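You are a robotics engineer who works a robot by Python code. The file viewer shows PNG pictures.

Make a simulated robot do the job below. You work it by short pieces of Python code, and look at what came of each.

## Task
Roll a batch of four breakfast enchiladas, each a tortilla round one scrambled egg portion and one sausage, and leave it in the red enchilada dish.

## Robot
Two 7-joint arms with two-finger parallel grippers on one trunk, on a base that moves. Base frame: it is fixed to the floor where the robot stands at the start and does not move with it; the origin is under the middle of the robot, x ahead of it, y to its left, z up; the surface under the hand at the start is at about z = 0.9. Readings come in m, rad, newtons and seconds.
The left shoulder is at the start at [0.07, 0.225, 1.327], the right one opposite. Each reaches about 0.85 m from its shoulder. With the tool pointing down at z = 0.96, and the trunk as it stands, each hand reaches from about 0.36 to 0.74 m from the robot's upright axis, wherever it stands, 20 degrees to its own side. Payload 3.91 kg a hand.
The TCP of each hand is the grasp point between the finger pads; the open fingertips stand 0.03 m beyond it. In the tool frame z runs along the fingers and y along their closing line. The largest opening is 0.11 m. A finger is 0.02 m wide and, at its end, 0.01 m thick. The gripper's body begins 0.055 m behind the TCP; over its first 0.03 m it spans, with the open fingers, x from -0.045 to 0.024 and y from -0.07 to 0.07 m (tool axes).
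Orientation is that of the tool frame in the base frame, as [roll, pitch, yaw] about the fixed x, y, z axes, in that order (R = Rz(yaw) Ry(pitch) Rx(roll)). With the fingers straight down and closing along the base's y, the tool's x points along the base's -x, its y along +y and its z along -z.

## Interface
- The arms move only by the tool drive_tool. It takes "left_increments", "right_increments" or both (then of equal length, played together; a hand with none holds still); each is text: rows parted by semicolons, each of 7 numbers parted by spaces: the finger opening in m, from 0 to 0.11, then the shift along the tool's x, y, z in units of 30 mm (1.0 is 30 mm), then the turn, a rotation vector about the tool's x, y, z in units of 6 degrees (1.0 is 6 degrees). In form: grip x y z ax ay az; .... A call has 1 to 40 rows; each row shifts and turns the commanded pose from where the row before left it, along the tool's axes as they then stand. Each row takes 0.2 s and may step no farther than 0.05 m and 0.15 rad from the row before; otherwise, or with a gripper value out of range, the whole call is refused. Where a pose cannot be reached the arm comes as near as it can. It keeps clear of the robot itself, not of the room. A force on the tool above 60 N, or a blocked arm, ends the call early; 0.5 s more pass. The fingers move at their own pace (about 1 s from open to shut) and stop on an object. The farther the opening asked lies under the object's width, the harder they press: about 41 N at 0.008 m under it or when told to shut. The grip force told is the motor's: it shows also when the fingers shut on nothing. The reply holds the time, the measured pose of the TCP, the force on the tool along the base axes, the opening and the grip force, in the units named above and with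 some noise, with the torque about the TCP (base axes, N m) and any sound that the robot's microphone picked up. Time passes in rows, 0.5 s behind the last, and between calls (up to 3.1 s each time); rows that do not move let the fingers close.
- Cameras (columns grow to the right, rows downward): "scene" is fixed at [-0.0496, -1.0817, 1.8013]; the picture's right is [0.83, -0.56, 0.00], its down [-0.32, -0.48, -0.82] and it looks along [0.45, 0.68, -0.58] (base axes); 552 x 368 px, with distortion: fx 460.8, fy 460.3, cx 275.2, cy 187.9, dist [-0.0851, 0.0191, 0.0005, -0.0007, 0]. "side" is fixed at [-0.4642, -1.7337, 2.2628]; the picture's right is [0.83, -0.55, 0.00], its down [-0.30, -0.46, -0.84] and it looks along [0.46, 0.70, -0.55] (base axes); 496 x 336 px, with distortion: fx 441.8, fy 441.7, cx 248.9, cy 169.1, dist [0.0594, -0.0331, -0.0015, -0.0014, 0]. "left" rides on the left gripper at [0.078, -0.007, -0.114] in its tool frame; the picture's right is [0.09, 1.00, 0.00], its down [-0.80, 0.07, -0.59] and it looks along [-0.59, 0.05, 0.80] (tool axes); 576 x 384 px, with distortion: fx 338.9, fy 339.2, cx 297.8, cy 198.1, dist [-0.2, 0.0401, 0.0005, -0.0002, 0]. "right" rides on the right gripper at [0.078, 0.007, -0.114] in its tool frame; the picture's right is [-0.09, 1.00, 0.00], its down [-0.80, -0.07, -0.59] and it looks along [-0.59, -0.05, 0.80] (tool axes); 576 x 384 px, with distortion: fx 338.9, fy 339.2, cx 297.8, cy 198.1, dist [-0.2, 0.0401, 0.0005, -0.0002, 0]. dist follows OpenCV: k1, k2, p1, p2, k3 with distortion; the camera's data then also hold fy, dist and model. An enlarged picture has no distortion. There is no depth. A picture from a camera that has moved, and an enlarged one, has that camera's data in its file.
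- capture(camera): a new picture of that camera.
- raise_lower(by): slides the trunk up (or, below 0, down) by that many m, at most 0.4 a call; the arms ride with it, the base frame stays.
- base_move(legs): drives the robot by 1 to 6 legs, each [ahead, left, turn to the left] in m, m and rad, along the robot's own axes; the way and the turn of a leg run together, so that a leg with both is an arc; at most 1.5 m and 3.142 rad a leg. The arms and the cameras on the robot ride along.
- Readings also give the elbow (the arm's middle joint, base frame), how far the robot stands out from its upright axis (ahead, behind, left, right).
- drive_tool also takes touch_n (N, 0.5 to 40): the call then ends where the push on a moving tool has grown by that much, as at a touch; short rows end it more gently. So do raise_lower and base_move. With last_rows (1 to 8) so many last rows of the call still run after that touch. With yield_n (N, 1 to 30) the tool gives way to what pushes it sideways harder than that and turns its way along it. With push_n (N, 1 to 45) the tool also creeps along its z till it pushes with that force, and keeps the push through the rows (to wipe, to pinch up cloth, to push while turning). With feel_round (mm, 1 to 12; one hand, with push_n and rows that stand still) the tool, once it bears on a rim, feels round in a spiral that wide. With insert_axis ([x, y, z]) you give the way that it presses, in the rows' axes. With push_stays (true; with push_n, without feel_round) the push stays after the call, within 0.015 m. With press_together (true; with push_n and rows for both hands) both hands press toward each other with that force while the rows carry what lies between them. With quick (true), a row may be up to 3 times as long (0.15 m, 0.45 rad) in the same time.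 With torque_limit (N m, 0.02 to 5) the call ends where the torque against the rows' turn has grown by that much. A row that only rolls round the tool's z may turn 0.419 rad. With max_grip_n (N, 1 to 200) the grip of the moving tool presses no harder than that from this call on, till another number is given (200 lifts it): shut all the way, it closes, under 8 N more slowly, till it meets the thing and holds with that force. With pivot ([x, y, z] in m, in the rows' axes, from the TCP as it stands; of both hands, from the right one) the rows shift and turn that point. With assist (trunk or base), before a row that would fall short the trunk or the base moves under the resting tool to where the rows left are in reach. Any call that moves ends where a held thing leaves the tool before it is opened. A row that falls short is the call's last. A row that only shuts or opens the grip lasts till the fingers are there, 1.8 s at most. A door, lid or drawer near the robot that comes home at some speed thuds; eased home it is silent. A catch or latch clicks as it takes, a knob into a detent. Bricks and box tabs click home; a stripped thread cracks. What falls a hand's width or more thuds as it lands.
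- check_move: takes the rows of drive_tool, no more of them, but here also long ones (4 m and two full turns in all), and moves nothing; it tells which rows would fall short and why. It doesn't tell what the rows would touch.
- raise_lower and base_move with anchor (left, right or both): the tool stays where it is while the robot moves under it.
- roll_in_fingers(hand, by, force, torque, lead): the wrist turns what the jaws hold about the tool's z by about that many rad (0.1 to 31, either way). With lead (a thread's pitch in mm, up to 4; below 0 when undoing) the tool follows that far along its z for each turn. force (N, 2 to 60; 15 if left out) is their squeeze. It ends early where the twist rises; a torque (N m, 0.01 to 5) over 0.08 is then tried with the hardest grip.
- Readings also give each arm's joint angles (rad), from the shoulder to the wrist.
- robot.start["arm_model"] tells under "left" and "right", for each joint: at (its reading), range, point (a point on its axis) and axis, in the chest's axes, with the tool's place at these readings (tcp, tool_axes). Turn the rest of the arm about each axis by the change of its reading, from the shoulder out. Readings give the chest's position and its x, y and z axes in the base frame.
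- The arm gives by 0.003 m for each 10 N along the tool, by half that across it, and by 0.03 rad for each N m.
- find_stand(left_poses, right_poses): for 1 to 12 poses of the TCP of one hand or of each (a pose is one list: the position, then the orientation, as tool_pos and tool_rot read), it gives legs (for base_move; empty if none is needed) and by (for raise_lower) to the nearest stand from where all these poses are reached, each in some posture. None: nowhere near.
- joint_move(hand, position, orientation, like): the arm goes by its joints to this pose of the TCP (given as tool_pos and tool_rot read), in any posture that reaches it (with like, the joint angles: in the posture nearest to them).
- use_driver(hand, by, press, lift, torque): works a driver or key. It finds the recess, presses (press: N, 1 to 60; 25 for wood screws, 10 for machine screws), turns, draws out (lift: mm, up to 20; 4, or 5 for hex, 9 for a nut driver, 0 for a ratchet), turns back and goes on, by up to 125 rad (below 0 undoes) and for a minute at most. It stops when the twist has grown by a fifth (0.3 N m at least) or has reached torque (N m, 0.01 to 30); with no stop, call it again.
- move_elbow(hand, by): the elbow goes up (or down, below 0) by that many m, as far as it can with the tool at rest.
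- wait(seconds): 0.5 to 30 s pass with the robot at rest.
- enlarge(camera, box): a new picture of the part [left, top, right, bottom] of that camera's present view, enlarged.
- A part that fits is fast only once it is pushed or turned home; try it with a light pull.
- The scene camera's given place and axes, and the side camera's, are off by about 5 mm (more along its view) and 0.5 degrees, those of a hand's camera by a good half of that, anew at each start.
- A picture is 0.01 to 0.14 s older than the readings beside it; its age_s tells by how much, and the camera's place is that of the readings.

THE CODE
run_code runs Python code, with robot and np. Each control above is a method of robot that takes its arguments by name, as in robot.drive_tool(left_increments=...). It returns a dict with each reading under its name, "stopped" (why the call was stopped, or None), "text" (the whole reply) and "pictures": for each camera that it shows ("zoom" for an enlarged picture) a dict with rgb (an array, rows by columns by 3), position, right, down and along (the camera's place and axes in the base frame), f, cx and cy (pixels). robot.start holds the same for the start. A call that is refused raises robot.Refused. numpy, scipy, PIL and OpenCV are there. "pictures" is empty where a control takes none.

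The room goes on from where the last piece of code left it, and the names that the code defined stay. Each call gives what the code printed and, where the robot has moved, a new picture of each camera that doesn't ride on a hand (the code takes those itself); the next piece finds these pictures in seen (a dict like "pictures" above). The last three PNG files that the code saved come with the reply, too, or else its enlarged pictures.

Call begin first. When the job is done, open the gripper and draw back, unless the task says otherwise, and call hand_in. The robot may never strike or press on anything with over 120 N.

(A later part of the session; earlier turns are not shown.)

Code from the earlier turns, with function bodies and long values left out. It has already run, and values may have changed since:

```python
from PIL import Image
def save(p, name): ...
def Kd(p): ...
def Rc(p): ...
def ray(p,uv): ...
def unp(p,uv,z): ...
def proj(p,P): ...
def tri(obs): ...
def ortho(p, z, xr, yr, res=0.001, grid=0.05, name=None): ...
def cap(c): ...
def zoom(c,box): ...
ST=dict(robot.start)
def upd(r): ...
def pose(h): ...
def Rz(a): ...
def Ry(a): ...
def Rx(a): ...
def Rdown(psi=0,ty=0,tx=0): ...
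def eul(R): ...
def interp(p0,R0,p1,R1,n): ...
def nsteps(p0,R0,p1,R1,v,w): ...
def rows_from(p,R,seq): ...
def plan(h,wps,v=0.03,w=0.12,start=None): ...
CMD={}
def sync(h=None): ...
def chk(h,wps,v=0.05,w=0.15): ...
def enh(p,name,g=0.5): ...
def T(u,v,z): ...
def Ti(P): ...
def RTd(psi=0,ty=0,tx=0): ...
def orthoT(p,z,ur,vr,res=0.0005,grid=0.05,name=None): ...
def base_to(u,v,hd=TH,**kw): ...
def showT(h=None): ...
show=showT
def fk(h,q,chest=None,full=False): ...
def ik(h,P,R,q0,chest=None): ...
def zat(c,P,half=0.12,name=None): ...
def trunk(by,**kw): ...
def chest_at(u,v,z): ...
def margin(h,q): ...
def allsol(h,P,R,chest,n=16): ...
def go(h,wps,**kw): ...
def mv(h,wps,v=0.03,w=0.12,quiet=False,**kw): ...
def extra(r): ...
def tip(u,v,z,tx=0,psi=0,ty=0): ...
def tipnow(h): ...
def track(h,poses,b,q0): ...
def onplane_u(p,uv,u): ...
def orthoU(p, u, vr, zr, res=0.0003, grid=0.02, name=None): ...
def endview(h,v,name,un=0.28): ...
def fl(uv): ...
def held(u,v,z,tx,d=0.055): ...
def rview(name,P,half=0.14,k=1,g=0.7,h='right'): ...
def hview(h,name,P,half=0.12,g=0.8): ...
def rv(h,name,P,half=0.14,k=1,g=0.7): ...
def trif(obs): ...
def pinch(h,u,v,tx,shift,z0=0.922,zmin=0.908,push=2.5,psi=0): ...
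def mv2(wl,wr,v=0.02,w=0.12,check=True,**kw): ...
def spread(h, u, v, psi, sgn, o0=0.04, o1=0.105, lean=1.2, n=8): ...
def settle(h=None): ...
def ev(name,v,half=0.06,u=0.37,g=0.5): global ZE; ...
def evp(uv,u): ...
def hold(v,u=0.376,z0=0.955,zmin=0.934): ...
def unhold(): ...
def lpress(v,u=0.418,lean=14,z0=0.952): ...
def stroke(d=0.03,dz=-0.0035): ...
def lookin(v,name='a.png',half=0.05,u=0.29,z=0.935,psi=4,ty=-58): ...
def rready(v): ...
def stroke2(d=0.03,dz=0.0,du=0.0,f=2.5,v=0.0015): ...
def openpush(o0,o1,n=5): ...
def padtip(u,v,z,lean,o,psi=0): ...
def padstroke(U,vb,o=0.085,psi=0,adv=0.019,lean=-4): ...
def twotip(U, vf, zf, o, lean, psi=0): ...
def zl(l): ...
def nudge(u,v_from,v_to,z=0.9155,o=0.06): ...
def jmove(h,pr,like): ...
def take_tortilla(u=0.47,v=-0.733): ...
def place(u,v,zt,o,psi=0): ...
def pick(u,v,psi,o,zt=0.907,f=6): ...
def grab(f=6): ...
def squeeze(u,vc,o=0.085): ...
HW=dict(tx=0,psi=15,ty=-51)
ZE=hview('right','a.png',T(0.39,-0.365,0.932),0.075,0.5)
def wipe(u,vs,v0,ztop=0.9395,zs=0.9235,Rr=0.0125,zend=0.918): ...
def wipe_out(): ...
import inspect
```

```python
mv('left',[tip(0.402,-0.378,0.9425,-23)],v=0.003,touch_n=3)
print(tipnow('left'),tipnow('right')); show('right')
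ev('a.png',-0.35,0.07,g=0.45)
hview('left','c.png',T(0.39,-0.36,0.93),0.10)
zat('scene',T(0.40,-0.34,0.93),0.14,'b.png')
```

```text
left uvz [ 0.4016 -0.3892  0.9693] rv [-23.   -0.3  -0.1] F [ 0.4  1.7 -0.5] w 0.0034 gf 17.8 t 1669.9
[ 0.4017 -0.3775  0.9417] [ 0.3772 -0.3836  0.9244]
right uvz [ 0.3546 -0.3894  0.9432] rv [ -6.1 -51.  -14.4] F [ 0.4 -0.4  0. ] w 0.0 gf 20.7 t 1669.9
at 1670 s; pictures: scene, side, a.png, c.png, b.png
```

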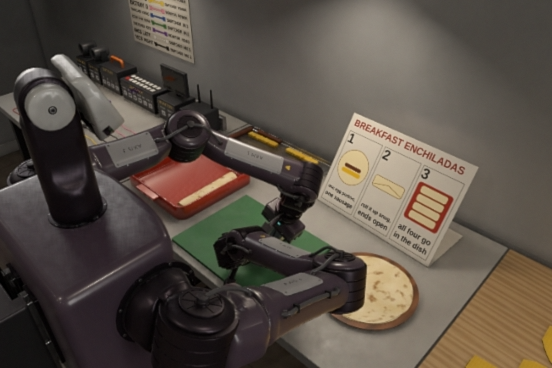

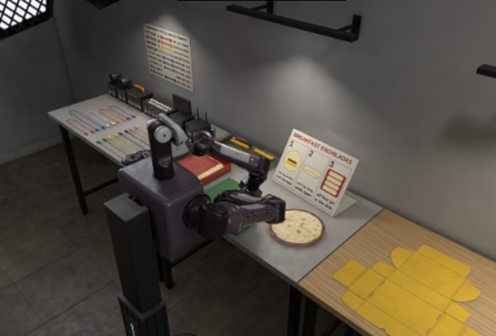

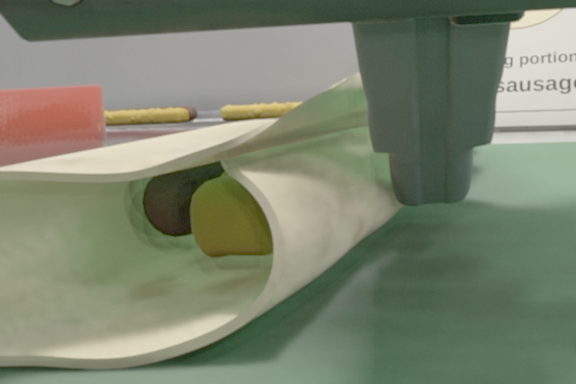

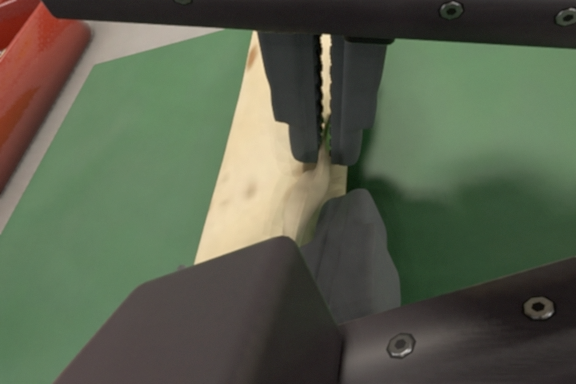

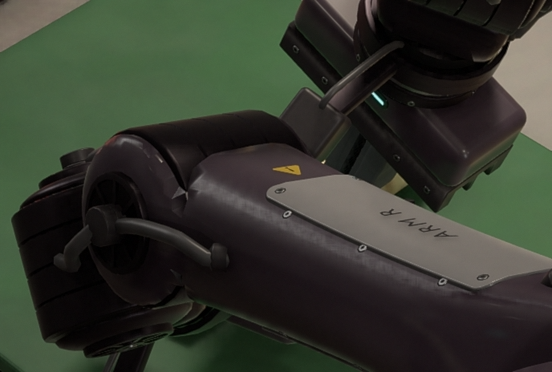

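```python
print('egg left',evp((192,215),0.333),'saus left',evp((143,205),0.341),'bend near',evp((278,240),0.315),evp((278,240),0.32),evp((278,240),0.33), 'left',evp((0,250),0.31))
print(Ti(ZE['position']))
z=cap('left'); 
orthoT(z,0.928,(0.34,0.50),(-0.42,-0.27),res=0.00025,grid=0.01,name='a.png')
Image.fromarray((255*(cap('right')['rgb'][::-1,::-1]/255.)**0.5).astype(np.uint8)).save('b.png')
```

```text
egg left [ 0.333  -0.3382  0.9257] saus left [ 0.341  -0.3194  0.926 ] bend near [ 0.315  -0.368   0.9258] [ 0.32   -0.3654  0.9243] [ 0.33   -0.36    0.9212] left [ 0.31   -0.3129  0.925 ]
[ 0.22108162 -0.41820422  0.9548    ]
at 1670 s; pictures: a.png, b.png
```

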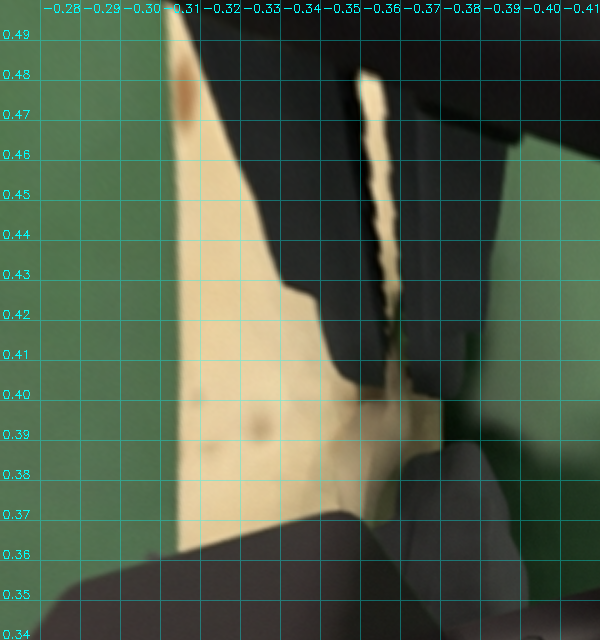

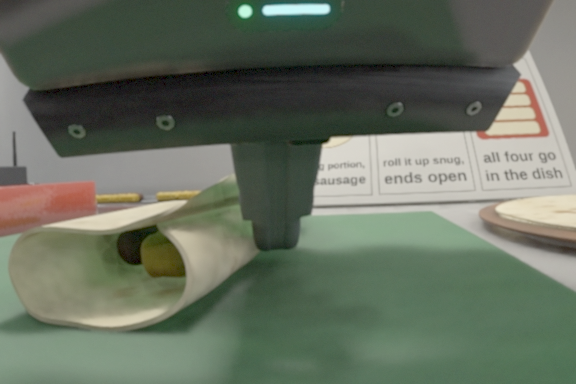

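```python
mv('left',[tip(0.402,-0.375,0.951,-23)],v=0.003,touch_n=3)
mv('right',[tip(0.379,-0.3795,0.926,**HW)],v=0.002,touch_n=3)
ev('a.png',-0.35,0.07,g=0.45)
mv('left',[tip(0.402,-0.387,0.954,-23)],v=0.003,touch_n=3)
print(tipnow('left'),tipnow('right')); show('right')
ev('b.png',-0.35,0.07,g=0.45)
orthoT(cap('left'),0.928,(0.34,0.50),(-0.42,-0.27),res=0.00025,grid=0.01,name='c.png')
```

```text
left uvz [ 0.4017 -0.3849  0.9782] rv [-23.   -0.3  -0.1] F [0.6 1.4 0.6] w 0.0034 gf 18.1 t 1671.1
right uvz [ 0.3547 -0.3859  0.9432] rv [ -6.1 -51.  -14.5] F [ 0.5 -0.1  0.3] w 0.0 gf 20.3 t 1672.0
left uvz [ 0.4019 -0.3983  0.9825] rv [-23.1  -0.4  -0.3] F [-0.7  0.8  0.1] w 0.0034 gf 17.8 t 1673.7
[ 0.402  -0.3865  0.9549] [ 0.3775 -0.3804  0.9242]
right uvz [ 0.3549 -0.3863  0.9431] rv [ -6.1 -50.8 -14.5] F [ 0.2 -1.3 -0.2] w 0.0 gf 20.4 t 1673.7
at 1674 s; pictures: scene, side, a.png, b.png, c.png
```

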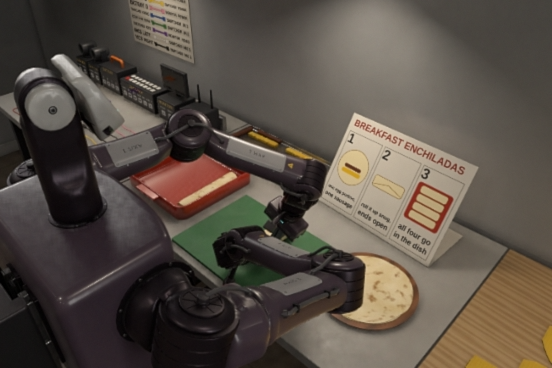

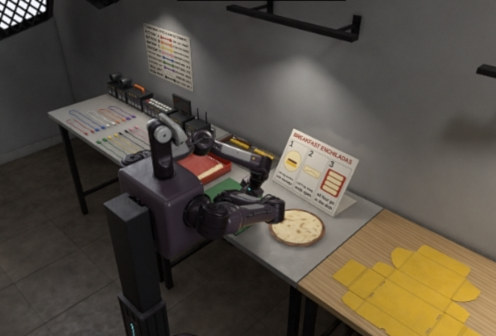

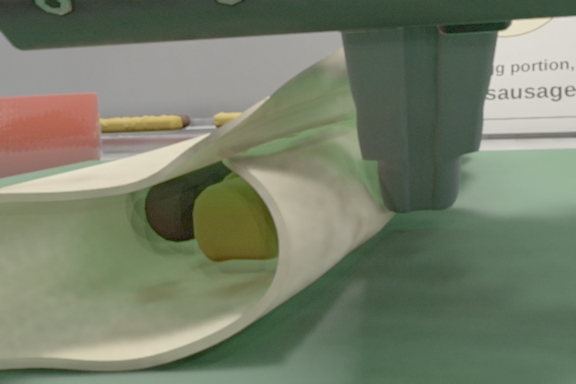

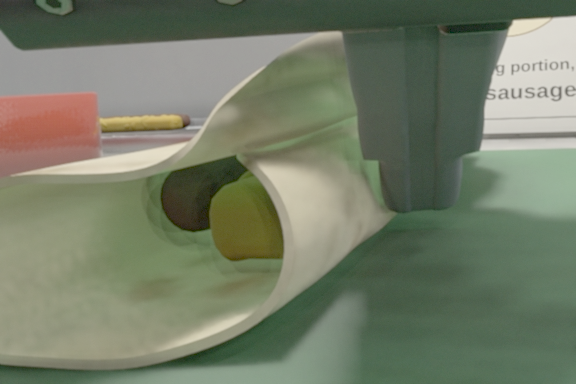

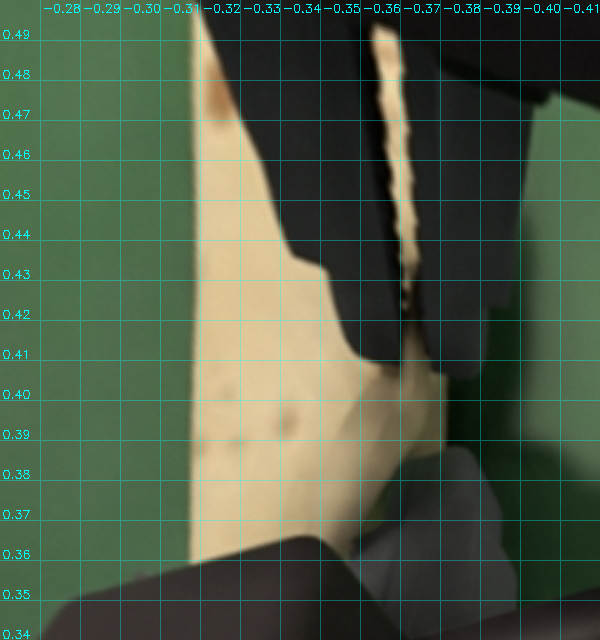

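```python
mv('left',[tip(0.402,-0.388,0.946,-23)],v=0.003,touch_n=3)
mv('right',[tip(0.36,-0.398,0.93,**HW),tip(0.30,-0.40,0.965,**HW)],v=0.012,quiet=True)
lookin(-0.345,'a.png',0.06,u=0.262)
print(tipnow('left'))
orthoT(cap('left'),0.928,(0.30,0.50),(-0.42,-0.27),res=0.0003,grid=0.01,name='c.png')
zat('scene',T(0.40,-0.35,0.93),0.14,'b.png')
```

```text
left uvz [ 0.4019 -0.3989  0.9743] rv [-23.1  -0.4  -0.3] F [0.7 0.5 0.2] w 0.0034 gf 17.8 t 1674.8
cam [ 0.099 -0.353  0.943]
[ 0.4023 -0.387   0.9466]
at 1679 s; pictures: scene, side, a.png, c.png, b.png
```

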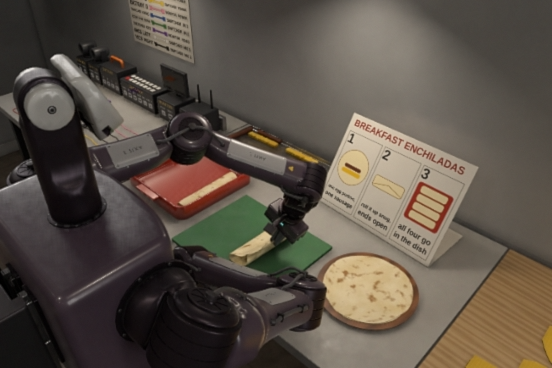

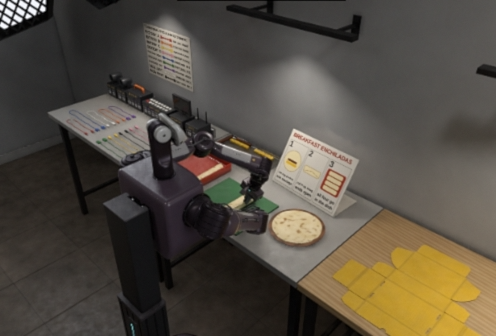

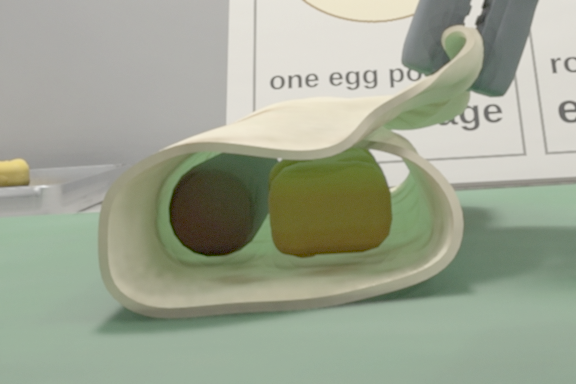

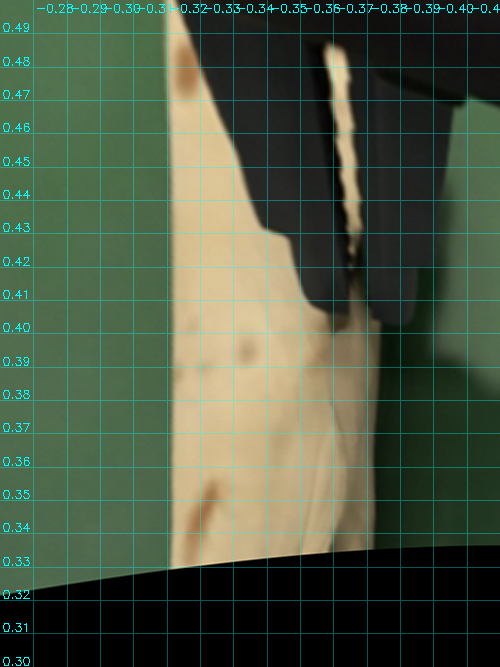

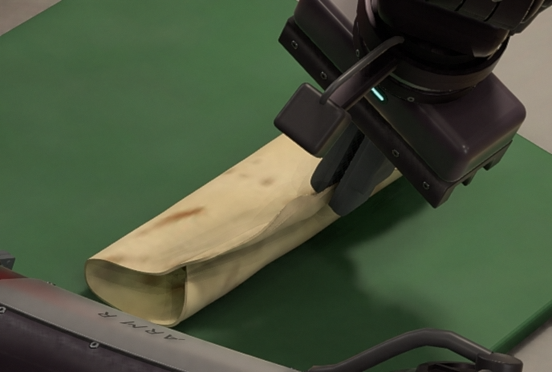

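```python
ev('a.png',-0.35,0.035,g=0.4)
print('egg',evp((270,205),0.333))
```

```text
egg [ 0.333  -0.349   0.9273]
at 1679 s; pictures: a.png
```

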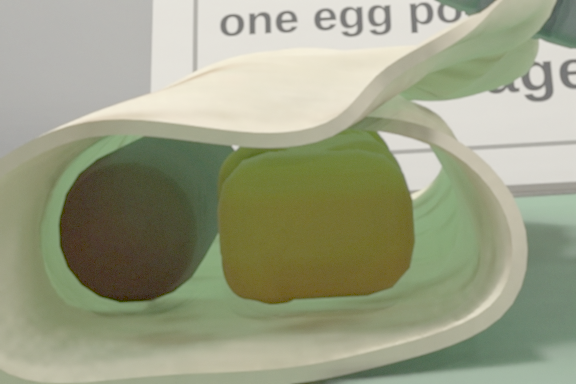

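```python
for n,uv in dict(top=(300,49),topL=(230,62),sfar=(235,150),eggtop=(330,125),eggnear=(320,182),eggbot=(320,298),bendfar=(440,160)).items():
    print(n,[evp(uv,u)[1:] for u in (0.333,0.40,0.47)])
zat('side',T(0.42,-0.35,0.93),0.14,'a.png')
hview('left','b.png',T(0.42,-0.345,0.93),0.12)
```

```text
top [array([-0.3536,  0.9452]), array([-0.3536,  0.9459]), array([-0.3537,  0.9466])]
topL [array([-0.3453,  0.9441]), array([-0.343 ,  0.9446]), array([-0.3406,  0.945 ])]
sfar [array([-0.3453,  0.9339]), array([-0.343 ,  0.9314]), array([-0.3405,  0.9287])]
eggtop [array([-0.3565,  0.9361]), array([-0.3574,  0.9342]), array([-0.3583,  0.9322])]
eggnear [array([-0.355 ,  0.9296]), array([-0.3554,  0.9258]), array([-0.3558,  0.9219])]
eggbot [array([-0.3541,  0.9163]), array([-0.3543,  0.9087]), array([-0.3545,  0.9008])]
bendfar [array([-0.369 ,  0.9313]), array([-0.3735,  0.928 ]), array([-0.3782,  0.9246])]
at 1679 s; pictures: a.png, b.png
```

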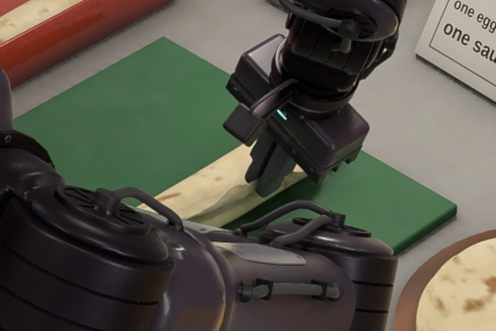

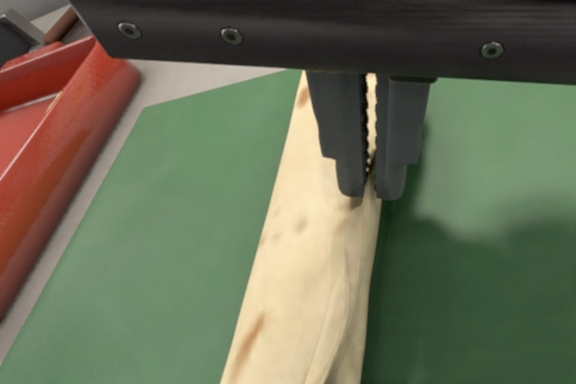

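```python
mv('left',[tip(0.402,-0.397,0.940,-23),tip(0.402,-0.412,0.937,-23)],v=0.003,touch_n=4)
print(tipnow('left'))
ev('a.png',-0.37,0.06,g=0.45)
mv('left',[tip(0.402,-0.43,0.935,-23)],v=0.003,touch_n=4)
print(tipnow('left'))
ev('b.png',-0.38,0.06,g=0.45)
orthoT(cap('left'),0.928,(0.30,0.50),(-0.47,-0.30),res=0.0003,grid=0.01,name='c.png')
```

```text
left uvz [ 0.4022 -0.4227  0.9644] rv [-23.   -0.3  -0.2] F [-0.4  0.7  1.2] w 0.0034 gf 17.6 t 1681.2
[ 0.4023 -0.4109  0.9368]
left uvz [ 0.4031 -0.4399  0.9637] rv [-23.1  -0.2  -0.2] F [0.8 1.3 0.4] w 0.0034 gf 17.3 t 1682.9
[ 0.4032 -0.4281  0.9361]
at 1683 s; pictures: scene, side, a.png, b.png, c.png
```

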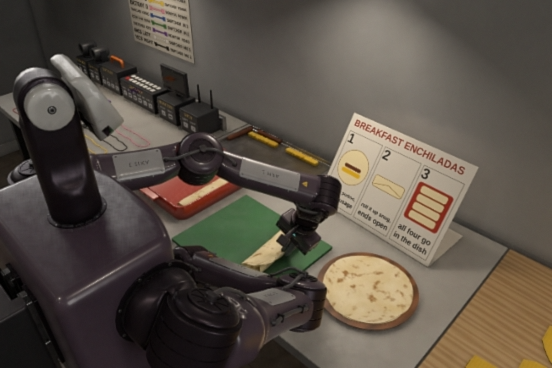

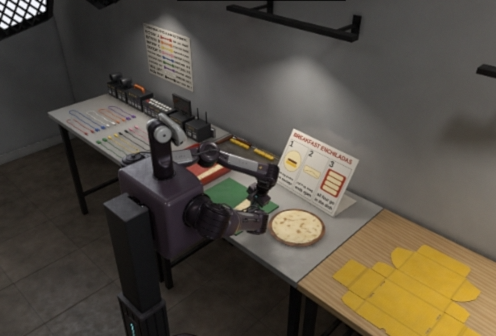

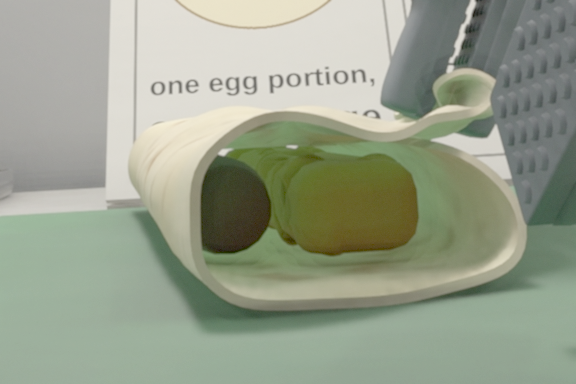

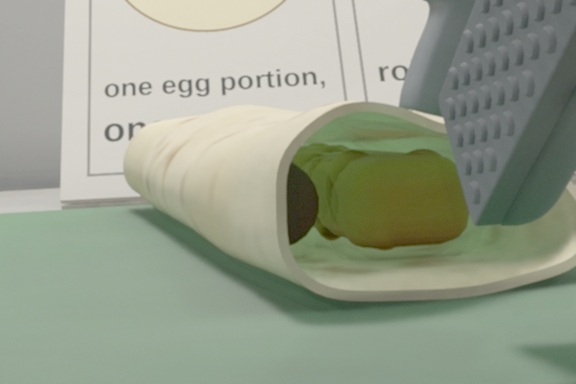

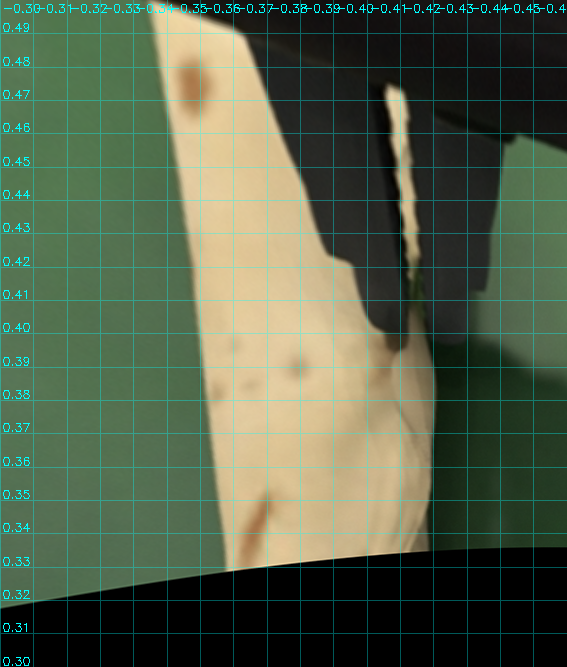

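```python
lookin(-0.403,'a.png',0.06,u=0.262,psi=8)
ev('b.png',-0.39,0.04,g=0.4)
zat('scene',T(0.40,-0.39,0.93),0.14,'c.png')
```

```text
cam [ 0.1   -0.423  0.942]
at 1685 s; pictures: scene, side, a.png, b.png, c.png
```

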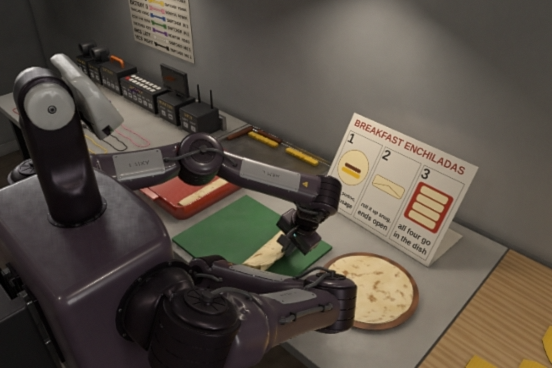

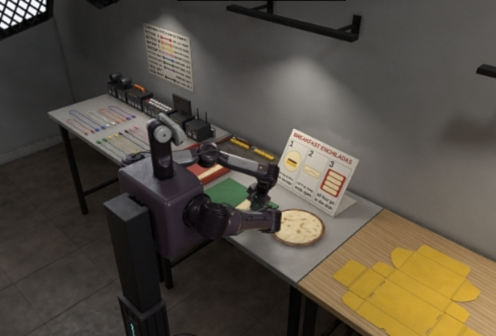

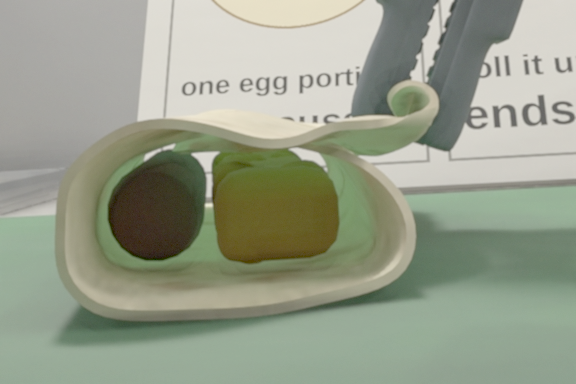

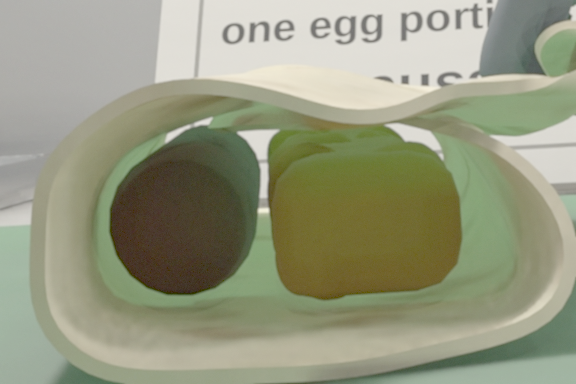

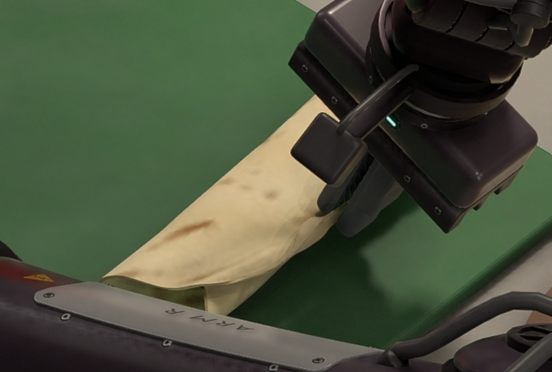

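```python
def meas(name,v,half=0.06):
    ev(name,v,half,g=0.45)
ev('a.png',-0.40,0.06,g=0.45)
mv('left',[tip(0.402,-0.428,0.944,-23)],v=0.003,touch_n=4)
ev('b.png',-0.40,0.06,g=0.45)
mv('left',[tip(0.4,-0.440,0.946,-23)],v=0.002,touch_n=4)
print(tipnow('left'))
ev('c.png',-0.40,0.06,g=0.45)
```

```text
left uvz [ 0.4028 -0.4412  0.9704] rv [-23.1  -0.3  -0.2] F [ 1.3 -0.1 -0.1] w 0.0034 gf 17.7 t 1686.3
left uvz [ 0.4004 -0.4514  0.9724] rv [-23.1  -0.2  -0.2] F [-0.1  1.1 -0.1] w 0.0032 gf 17.6 t 1688.3
[ 0.4005 -0.4396  0.9448]
at 1688 s; pictures: scene, side, a.png, b.png, c.png
```

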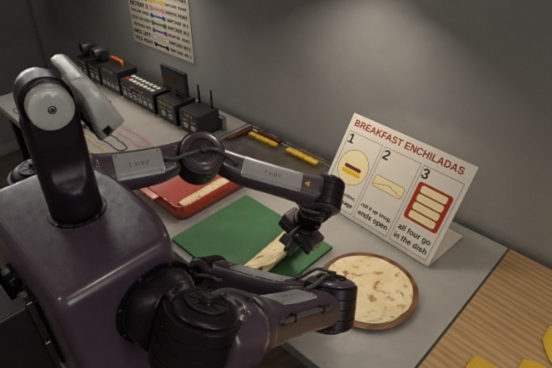

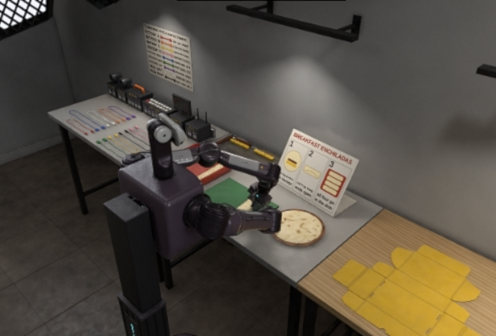

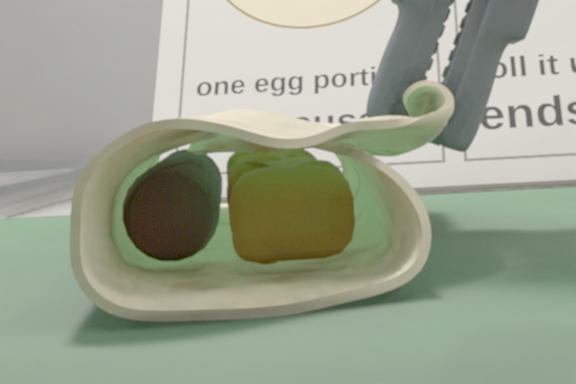

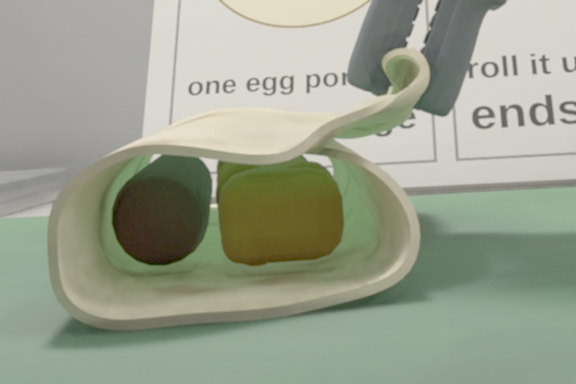

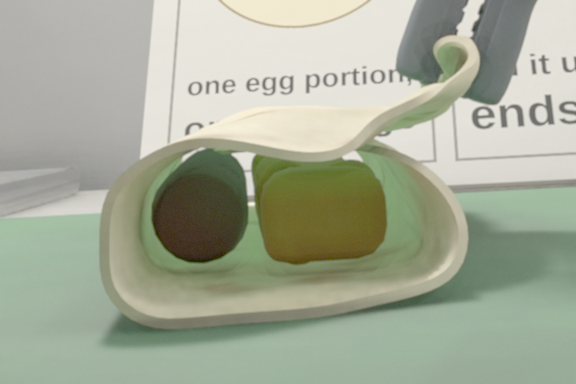

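```python
print(evp((465,240),0.31),evp((100,240),0.31),evp((386,215),0.333),evp((152,210),0.341))
orthoT(cap('left'),0.926,(0.30,0.50),(-0.48,-0.31),res=0.0003,grid=0.01,name='c.png')
go('right',[tip(0.262,-0.41,0.965,0,8,-58),tip(0.29,-0.452,0.972,**HW)+(0.0,),(None,None,0.0,2),tip(0.34,-0.452,0.938,**HW),tip(0.36,-0.448,0.926,**HW)],v=0.02,max_grip_n=200)
settle()
print(tipnow('right'),tipnow('left'))
ev('a.png',-0.41,0.07,g=0.45)
hview('left','b.png',T(0.39,-0.42,0.93),0.10)
```

```text
[ 0.31   -0.434   0.9199] [ 0.31   -0.3733  0.9231] [ 0.333  -0.4214  0.9226] [ 0.341  -0.3766  0.9254]
right uvz [ 0.3353 -0.4551  0.9447] rv [ -6.3 -50.8 -14.3] F [ 0.2 -0.  -0.3] w 0.0 gf 29.7 t 1691.5
offset left [ 0.0004 -0.     -0.0013]
offset right [-0.0018 -0.0015 -0.0005]
[ 0.3583 -0.4496  0.9255] [ 0.4005 -0.4399  0.9447]
at 1692 s; pictures: scene, side, c.png, a.png, b.png
```

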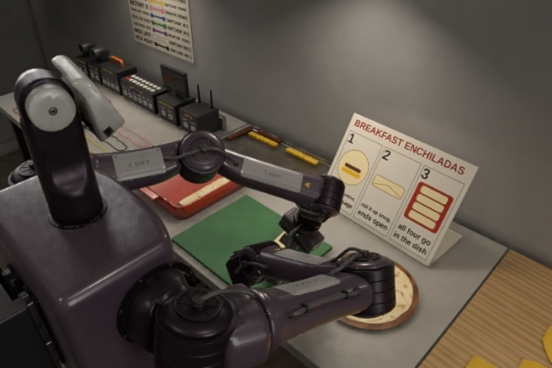

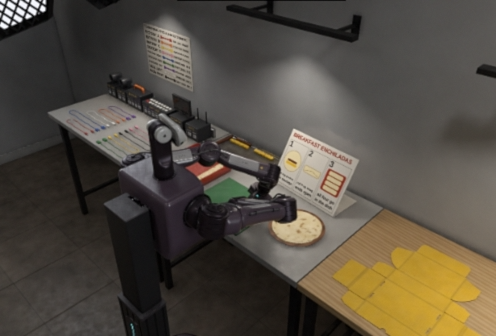

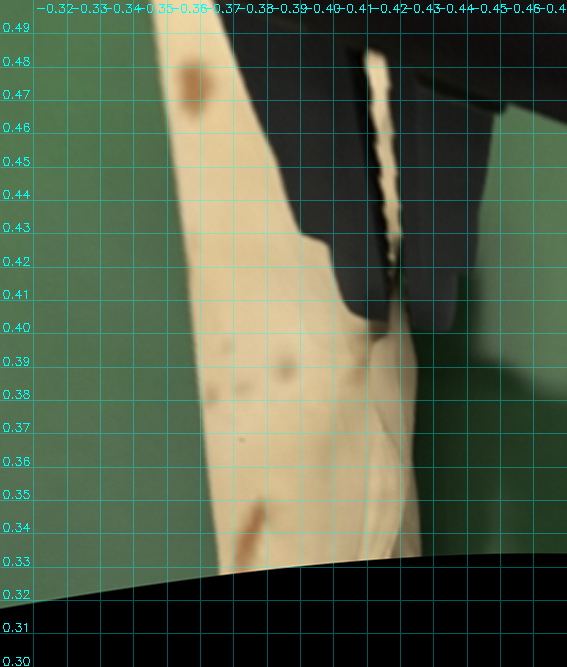

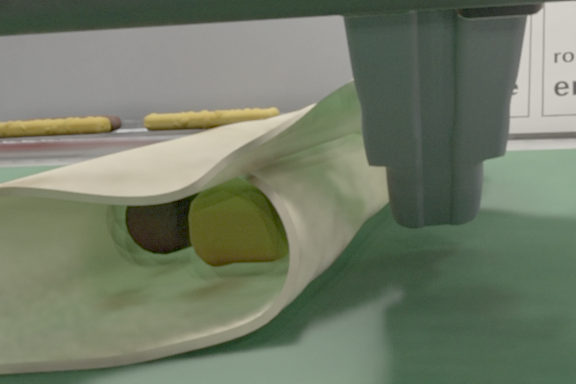

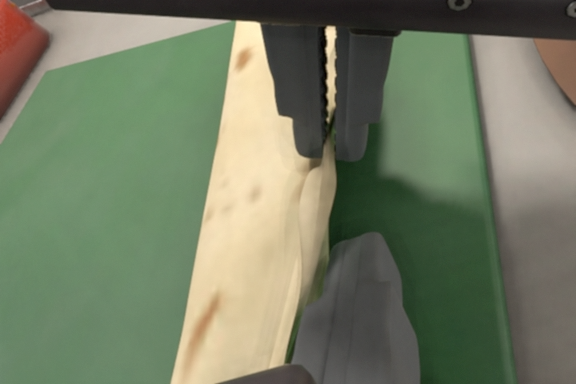

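```python
mv('right',[tip(0.362,-0.435,0.924,**HW)],v=0.003,touch_n=3)
ev('a.png',-0.41,0.07,g=0.45)
mv2([tip(0.402,-0.46,0.9445,-23)],[tip(0.362,-0.441,0.924,**HW)],v=0.002,touch_n=4)
print(tipnow('right'),tipnow('left'))
ev('b.png',-0.415,0.07,g=0.45)
orthoT(cap('left'),0.926,(0.30,0.50),(-0.50,-0.33),res=0.0003,grid=0.01,name='c.png')
```

```text
right uvz [ 0.3413 -0.4399  0.9416] rv [ -6.3 -50.8 -14.2] F [ 0.2 -1.3  1.1] w 0.0 gf 30.1 t 1694.3
left uvz [ 0.4006 -0.461   0.9739] rv [-23.   -0.3  -0.2] F [-0.3  1.5  0.4] w 0.0032 gf 18.3 t 1697.3
right uvz [ 0.3396 -0.4458  0.9415] rv [ -6.3 -50.8 -14.3] F [ 0.6  0.1 -0.4] w 0.0 gf 30.5 t 1697.3
[ 0.3622 -0.4398  0.9226] [ 0.4007 -0.4492  0.9463]
at 1697 s; pictures: scene, side, a.png, b.png, c.png
```

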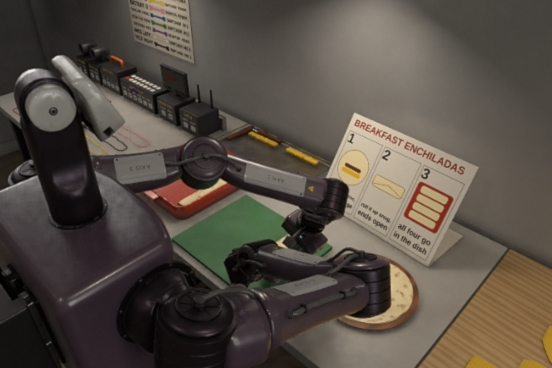

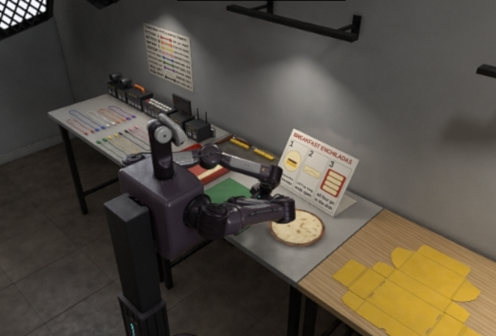

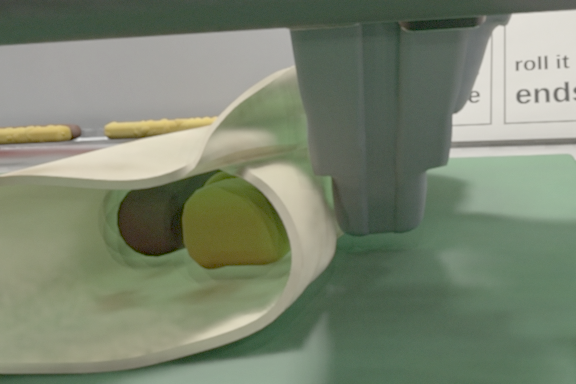

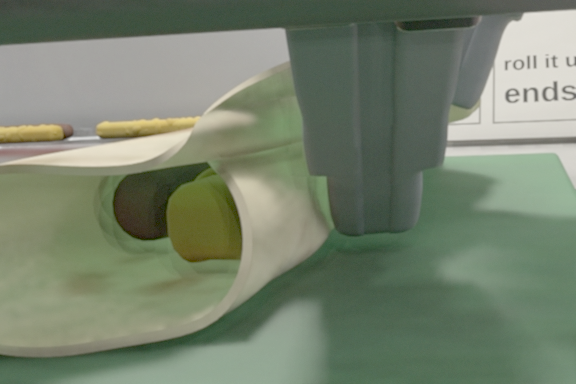

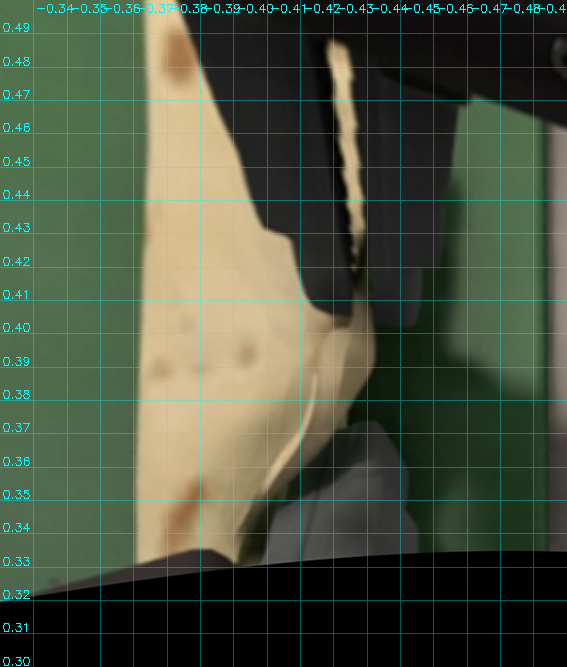

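```python
print(ST['text'])
print(Ti(CMD['left'][0]),Ti(CMD['right'][0]))
settle()
print(tipnow('left'),tipnow('right'))
```

```text
clock: 1697.3
left_tool_pos: [0.4877, -0.3676, 0.9739]
left_tool_rot: [2.74, 0.006, -2.929]
left_force: [-0.6, 1.4, 0.4]
left_wrist_torque: [-0.01, 0.01, 0.0]
left_gripper_width: 0.0032
left_gripper_force: 18.3
left_joint angles: [1.573, -0.351, -2.3, 0.609, -1.477, 0.356, 2.501]
left_elbow: [0.2541, -0.3475, 1.3073]
right_tool_pos: [0.4249, -0.3654, 0.9415]
right_tool_rot: [-3.129, 0.891, -2.659]
right_force: [0.6, 0.2, -0.4]
right_wrist_torque: [-0.01, 0.01, -0.01]
right_gripper_width: 0.0
right_gripper_force: 30.5
right_joint angles: [1.333, 0.271, -1.99, 1.73, -0.473, -1.066, 2.292]
right_elbow: [0.3473, -0.731, 1.2446]
left joints allow a turn about the tool's z of: [0.349, -0.524]
right joints allow a turn about the tool's z of: [3.142, -6.283]
trunk travel left (down, up): [-0.815, 0.125]
robot x, y, heading: [-0.0585, -0.5229, 0.209]
stands out: [0.619, 0.265, 0.295, 0.356]
chest position: [-0.0535, -0.5238, 1.3199]
chest axes: [[0.9774, 0.2111, -0.0048], [-0.2111, 0.9775, 0.0005], [0.0048, 0.0005, 1.0]]
[ 0.402      -0.47172193  0.97211515] [ 0.33948004 -0.44703421  0.94287961]
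offset left [-0.0016  0.0107  0.0015]
offset right [ 0.0002  0.0013 -0.0014]
[ 0.4005 -0.4492  0.946 ] [ 0.3622 -0.4398  0.9226]
at 1698 s; pictures: scene, side
```

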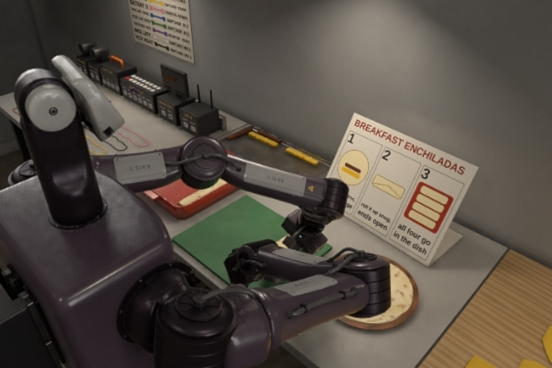

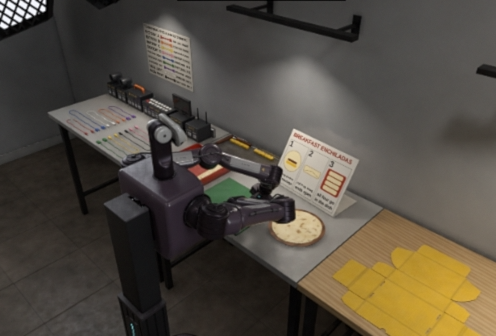

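```python
r=upd(robot.base_move(legs=[[0.01,-0.06,0]],anchor='both')); extra(r)
upd(robot.wait(seconds=0.5)); sync(); show()
print(tipnow('left'),tipnow('right'),ST['left_joint angles'],Ti(list(ST['robot x, y, heading'][:2])+[0]))
ev('b.png',-0.415,0.07,g=0.45)
hview('left','a.png',T(0.39,-0.42,0.93),0.10)
```

```text
left uvz [ 0.3984 -0.4595  0.9726] rv [-23.   -0.2  -0.2] F [-0.5 -0.2  0.1] w 0.0032 gf 17.7 t 1700.3
right uvz [ 0.3391 -0.4441  0.9424] rv [ -6.4 -50.8 -14.4] F [ 0.7 -0.9 -0.1] w 0.0 gf 30.6 t 1700.3
[ 0.3985 -0.4477  0.945 ] [ 0.3616 -0.4381  0.9235] [1.676, -0.089, -2.231, 1.004, -1.412, 0.244, 2.621] [-0.15420776 -0.56099755  0.        ]
at 1700 s; pictures: scene, side, b.png, a.png
```

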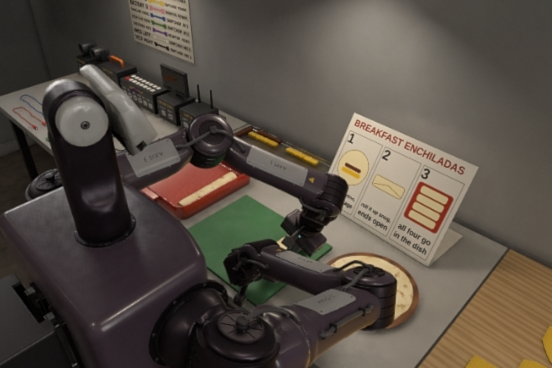

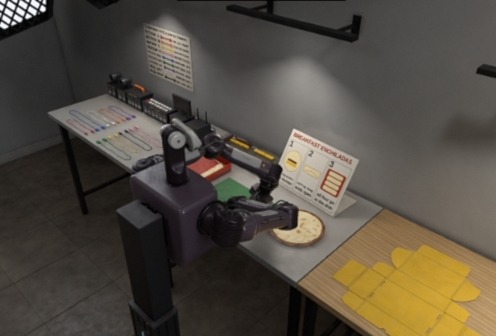

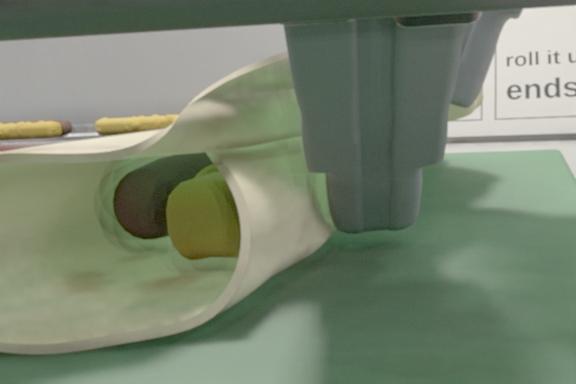

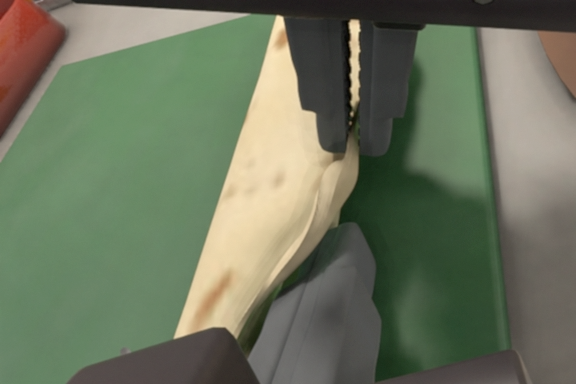

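```python
mv('left',[tip(0.402,-0.448,0.950,-23)],v=0.003,touch_n=3)
mv('right',[tip(0.364,-0.4425,0.9225,**HW),tip(0.388,-0.4425,0.9225,**HW),tip(0.388,-0.4395,0.9225,**HW)],v=0.004,touch_n=3)
print(tipnow('right'),tipnow('left'))
ev('a.png',-0.415,0.07,g=0.45)
mv2([tip(0.402,-0.463,0.949,-23)],[tip(0.388,-0.4445,0.9225,**HW)],v=0.002,touch_n=4)
print(tipnow('right'),tipnow('left'))
ev('b.png',-0.42,0.07,g=0.45)
orthoT(cap('left'),0.926,(0.30,0.50),(-0.50,-0.33),res=0.0003,grid=0.01,name='c.png')
```

```text
left uvz [ 0.4048 -0.4622  0.9794] rv [-23.2  -0.2  -0.2] F [-0.2  1.8  0.5] w 0.0032 gf 18.0 t 1701.9
right uvz [ 0.3651 -0.4451  0.9416] rv [ -6.2 -50.9 -14.3] F [ 0.4 -1.   0.3] w 0.0 gf 30.3 t 1704.1
[ 0.3877 -0.4392  0.9228] [ 0.4051 -0.45    0.952 ]
left uvz [ 0.4042 -0.4757  0.9766] rv [-23.3  -0.2  -0.2] F [-1.4  2.   0.5] w 0.0032 gf 18.5 t 1706.1
right uvz [ 0.3658 -0.4515  0.941 ] rv [ -6.7 -50.5 -14.2] F [-0.1 -3.5 -0.6] w 0.0 gf 30.1 t 1706.1
[ 0.3883 -0.4454  0.922 ] [ 0.4043 -0.4639  0.949 ]
at 1706 s; pictures: scene, side, a.png, b.png, c.png
```

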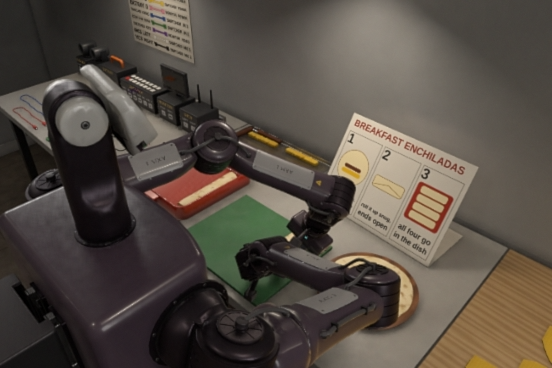

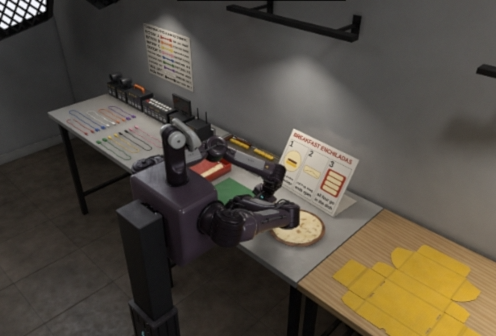

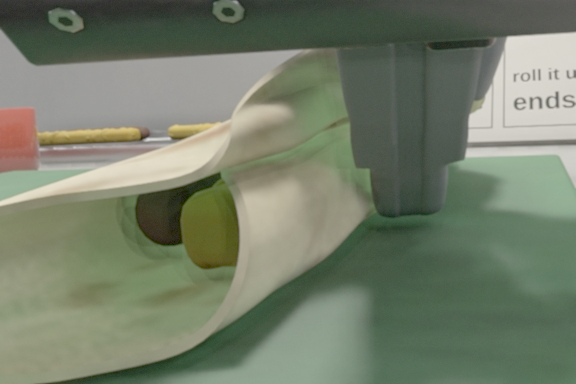

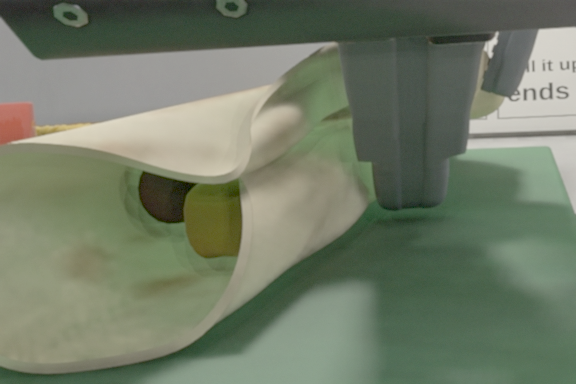

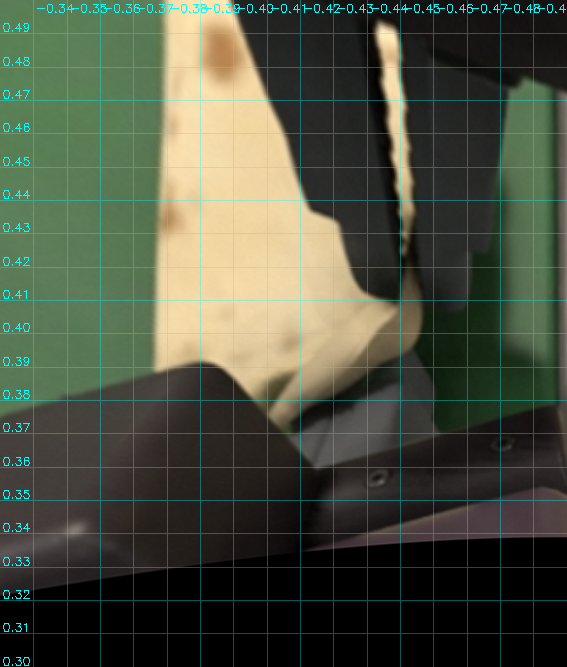

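```python
mv('right',[tip(0.385,-0.452,0.9225,**HW),tip(0.35,-0.462,0.93,**HW),tip(0.30,-0.465,0.965,**HW)],v=0.008,quiet=True)
mv('left',[tip(0.403,-0.465,0.942,-23)],v=0.003,touch_n=3)
lookin(-0.402,'a.png',0.07,u=0.262,psi=0)
ev('b.png',-0.405,0.04,g=0.4)
orthoT(cap('left'),0.926,(0.30,0.50),(-0.50,-0.33),res=0.0003,grid=0.01,name='c.png')
```

```text
left uvz [ 0.4061 -0.4786  0.9701] rv [-23.2  -0.3  -0.2] F [-0.3 -0.   0.2] w 0.0032 gf 17.8 t 1710.4
cam [ 0.099 -0.399  0.943]
at 1713 s; pictures: scene, side, a.png, b.png, c.png
```

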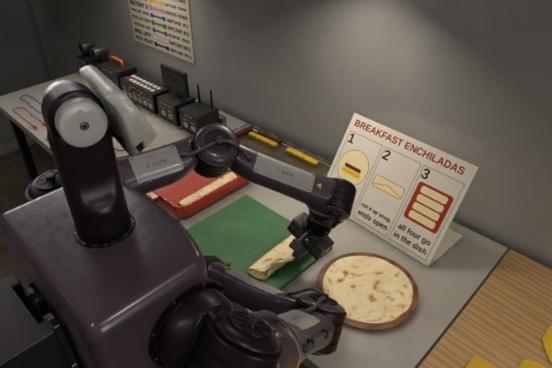

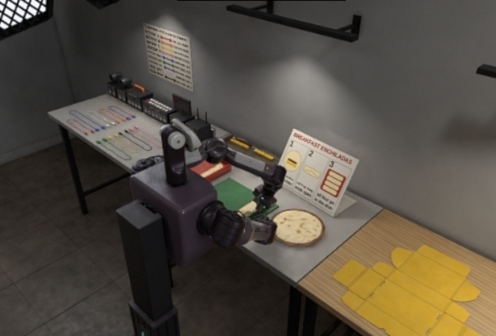

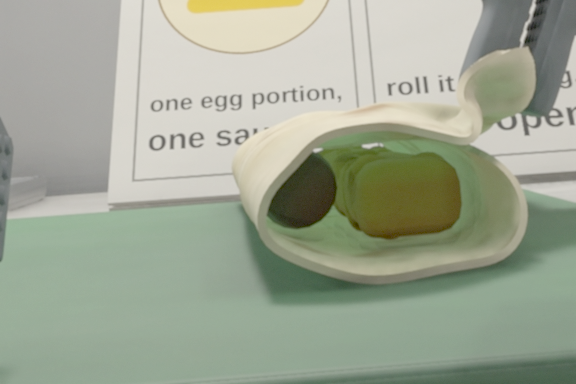

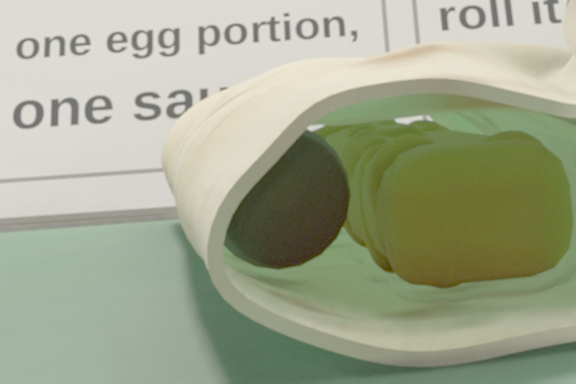

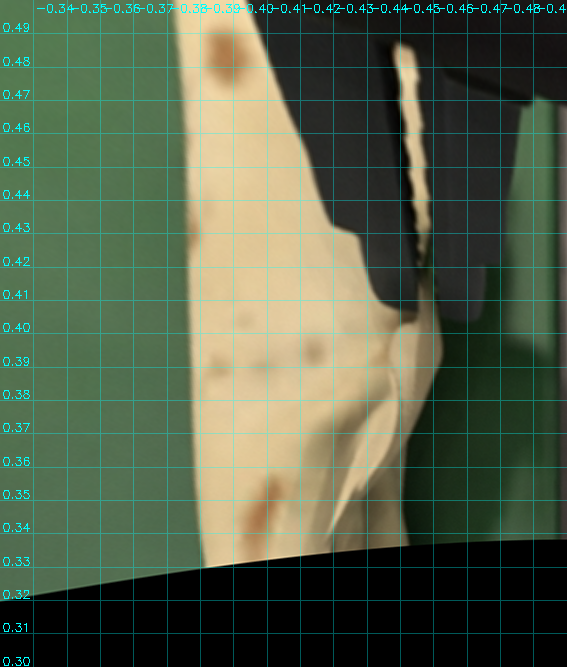

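```python
print(evp((300,190),0.341))
go('right',[tip(0.262,-0.40,0.965,0,4,-58)],v=0.02,quiet=True)
rready(-0.385)
hold(-0.393,u=0.388,z0=0.955,zmin=0.934)
show('right')
ev('a.png',-0.415,0.07,g=0.45)
hview('left','b.png',T(0.39,-0.42,0.93),0.10)
```

```text
[ 0.341  -0.4065  0.9281]
offset right [-0.     -0.0009 -0.0012]
  >> stopped in row 8 (right hand): the force on the tool changed by as much as was asked; the commanded pose now lies on the row's line, as far along as the tool got
right uvz [ 0.3637 -0.3989  0.9603] rv [ -7.4 -55.  -13.9] F [ 0.2 -0.5  1.7] w 0.0 gf 27.2 t 1720.3
hold tip [ 0.3875 -0.3925  0.9432]
right uvz [ 0.3637 -0.3989  0.9603] rv [ -7.4 -55.  -13.9] F [ 0.2 -0.5  1.7] w 0.0 gf 27.2 t 1720.3
at 1720 s; pictures: scene, side, a.png, b.png
```

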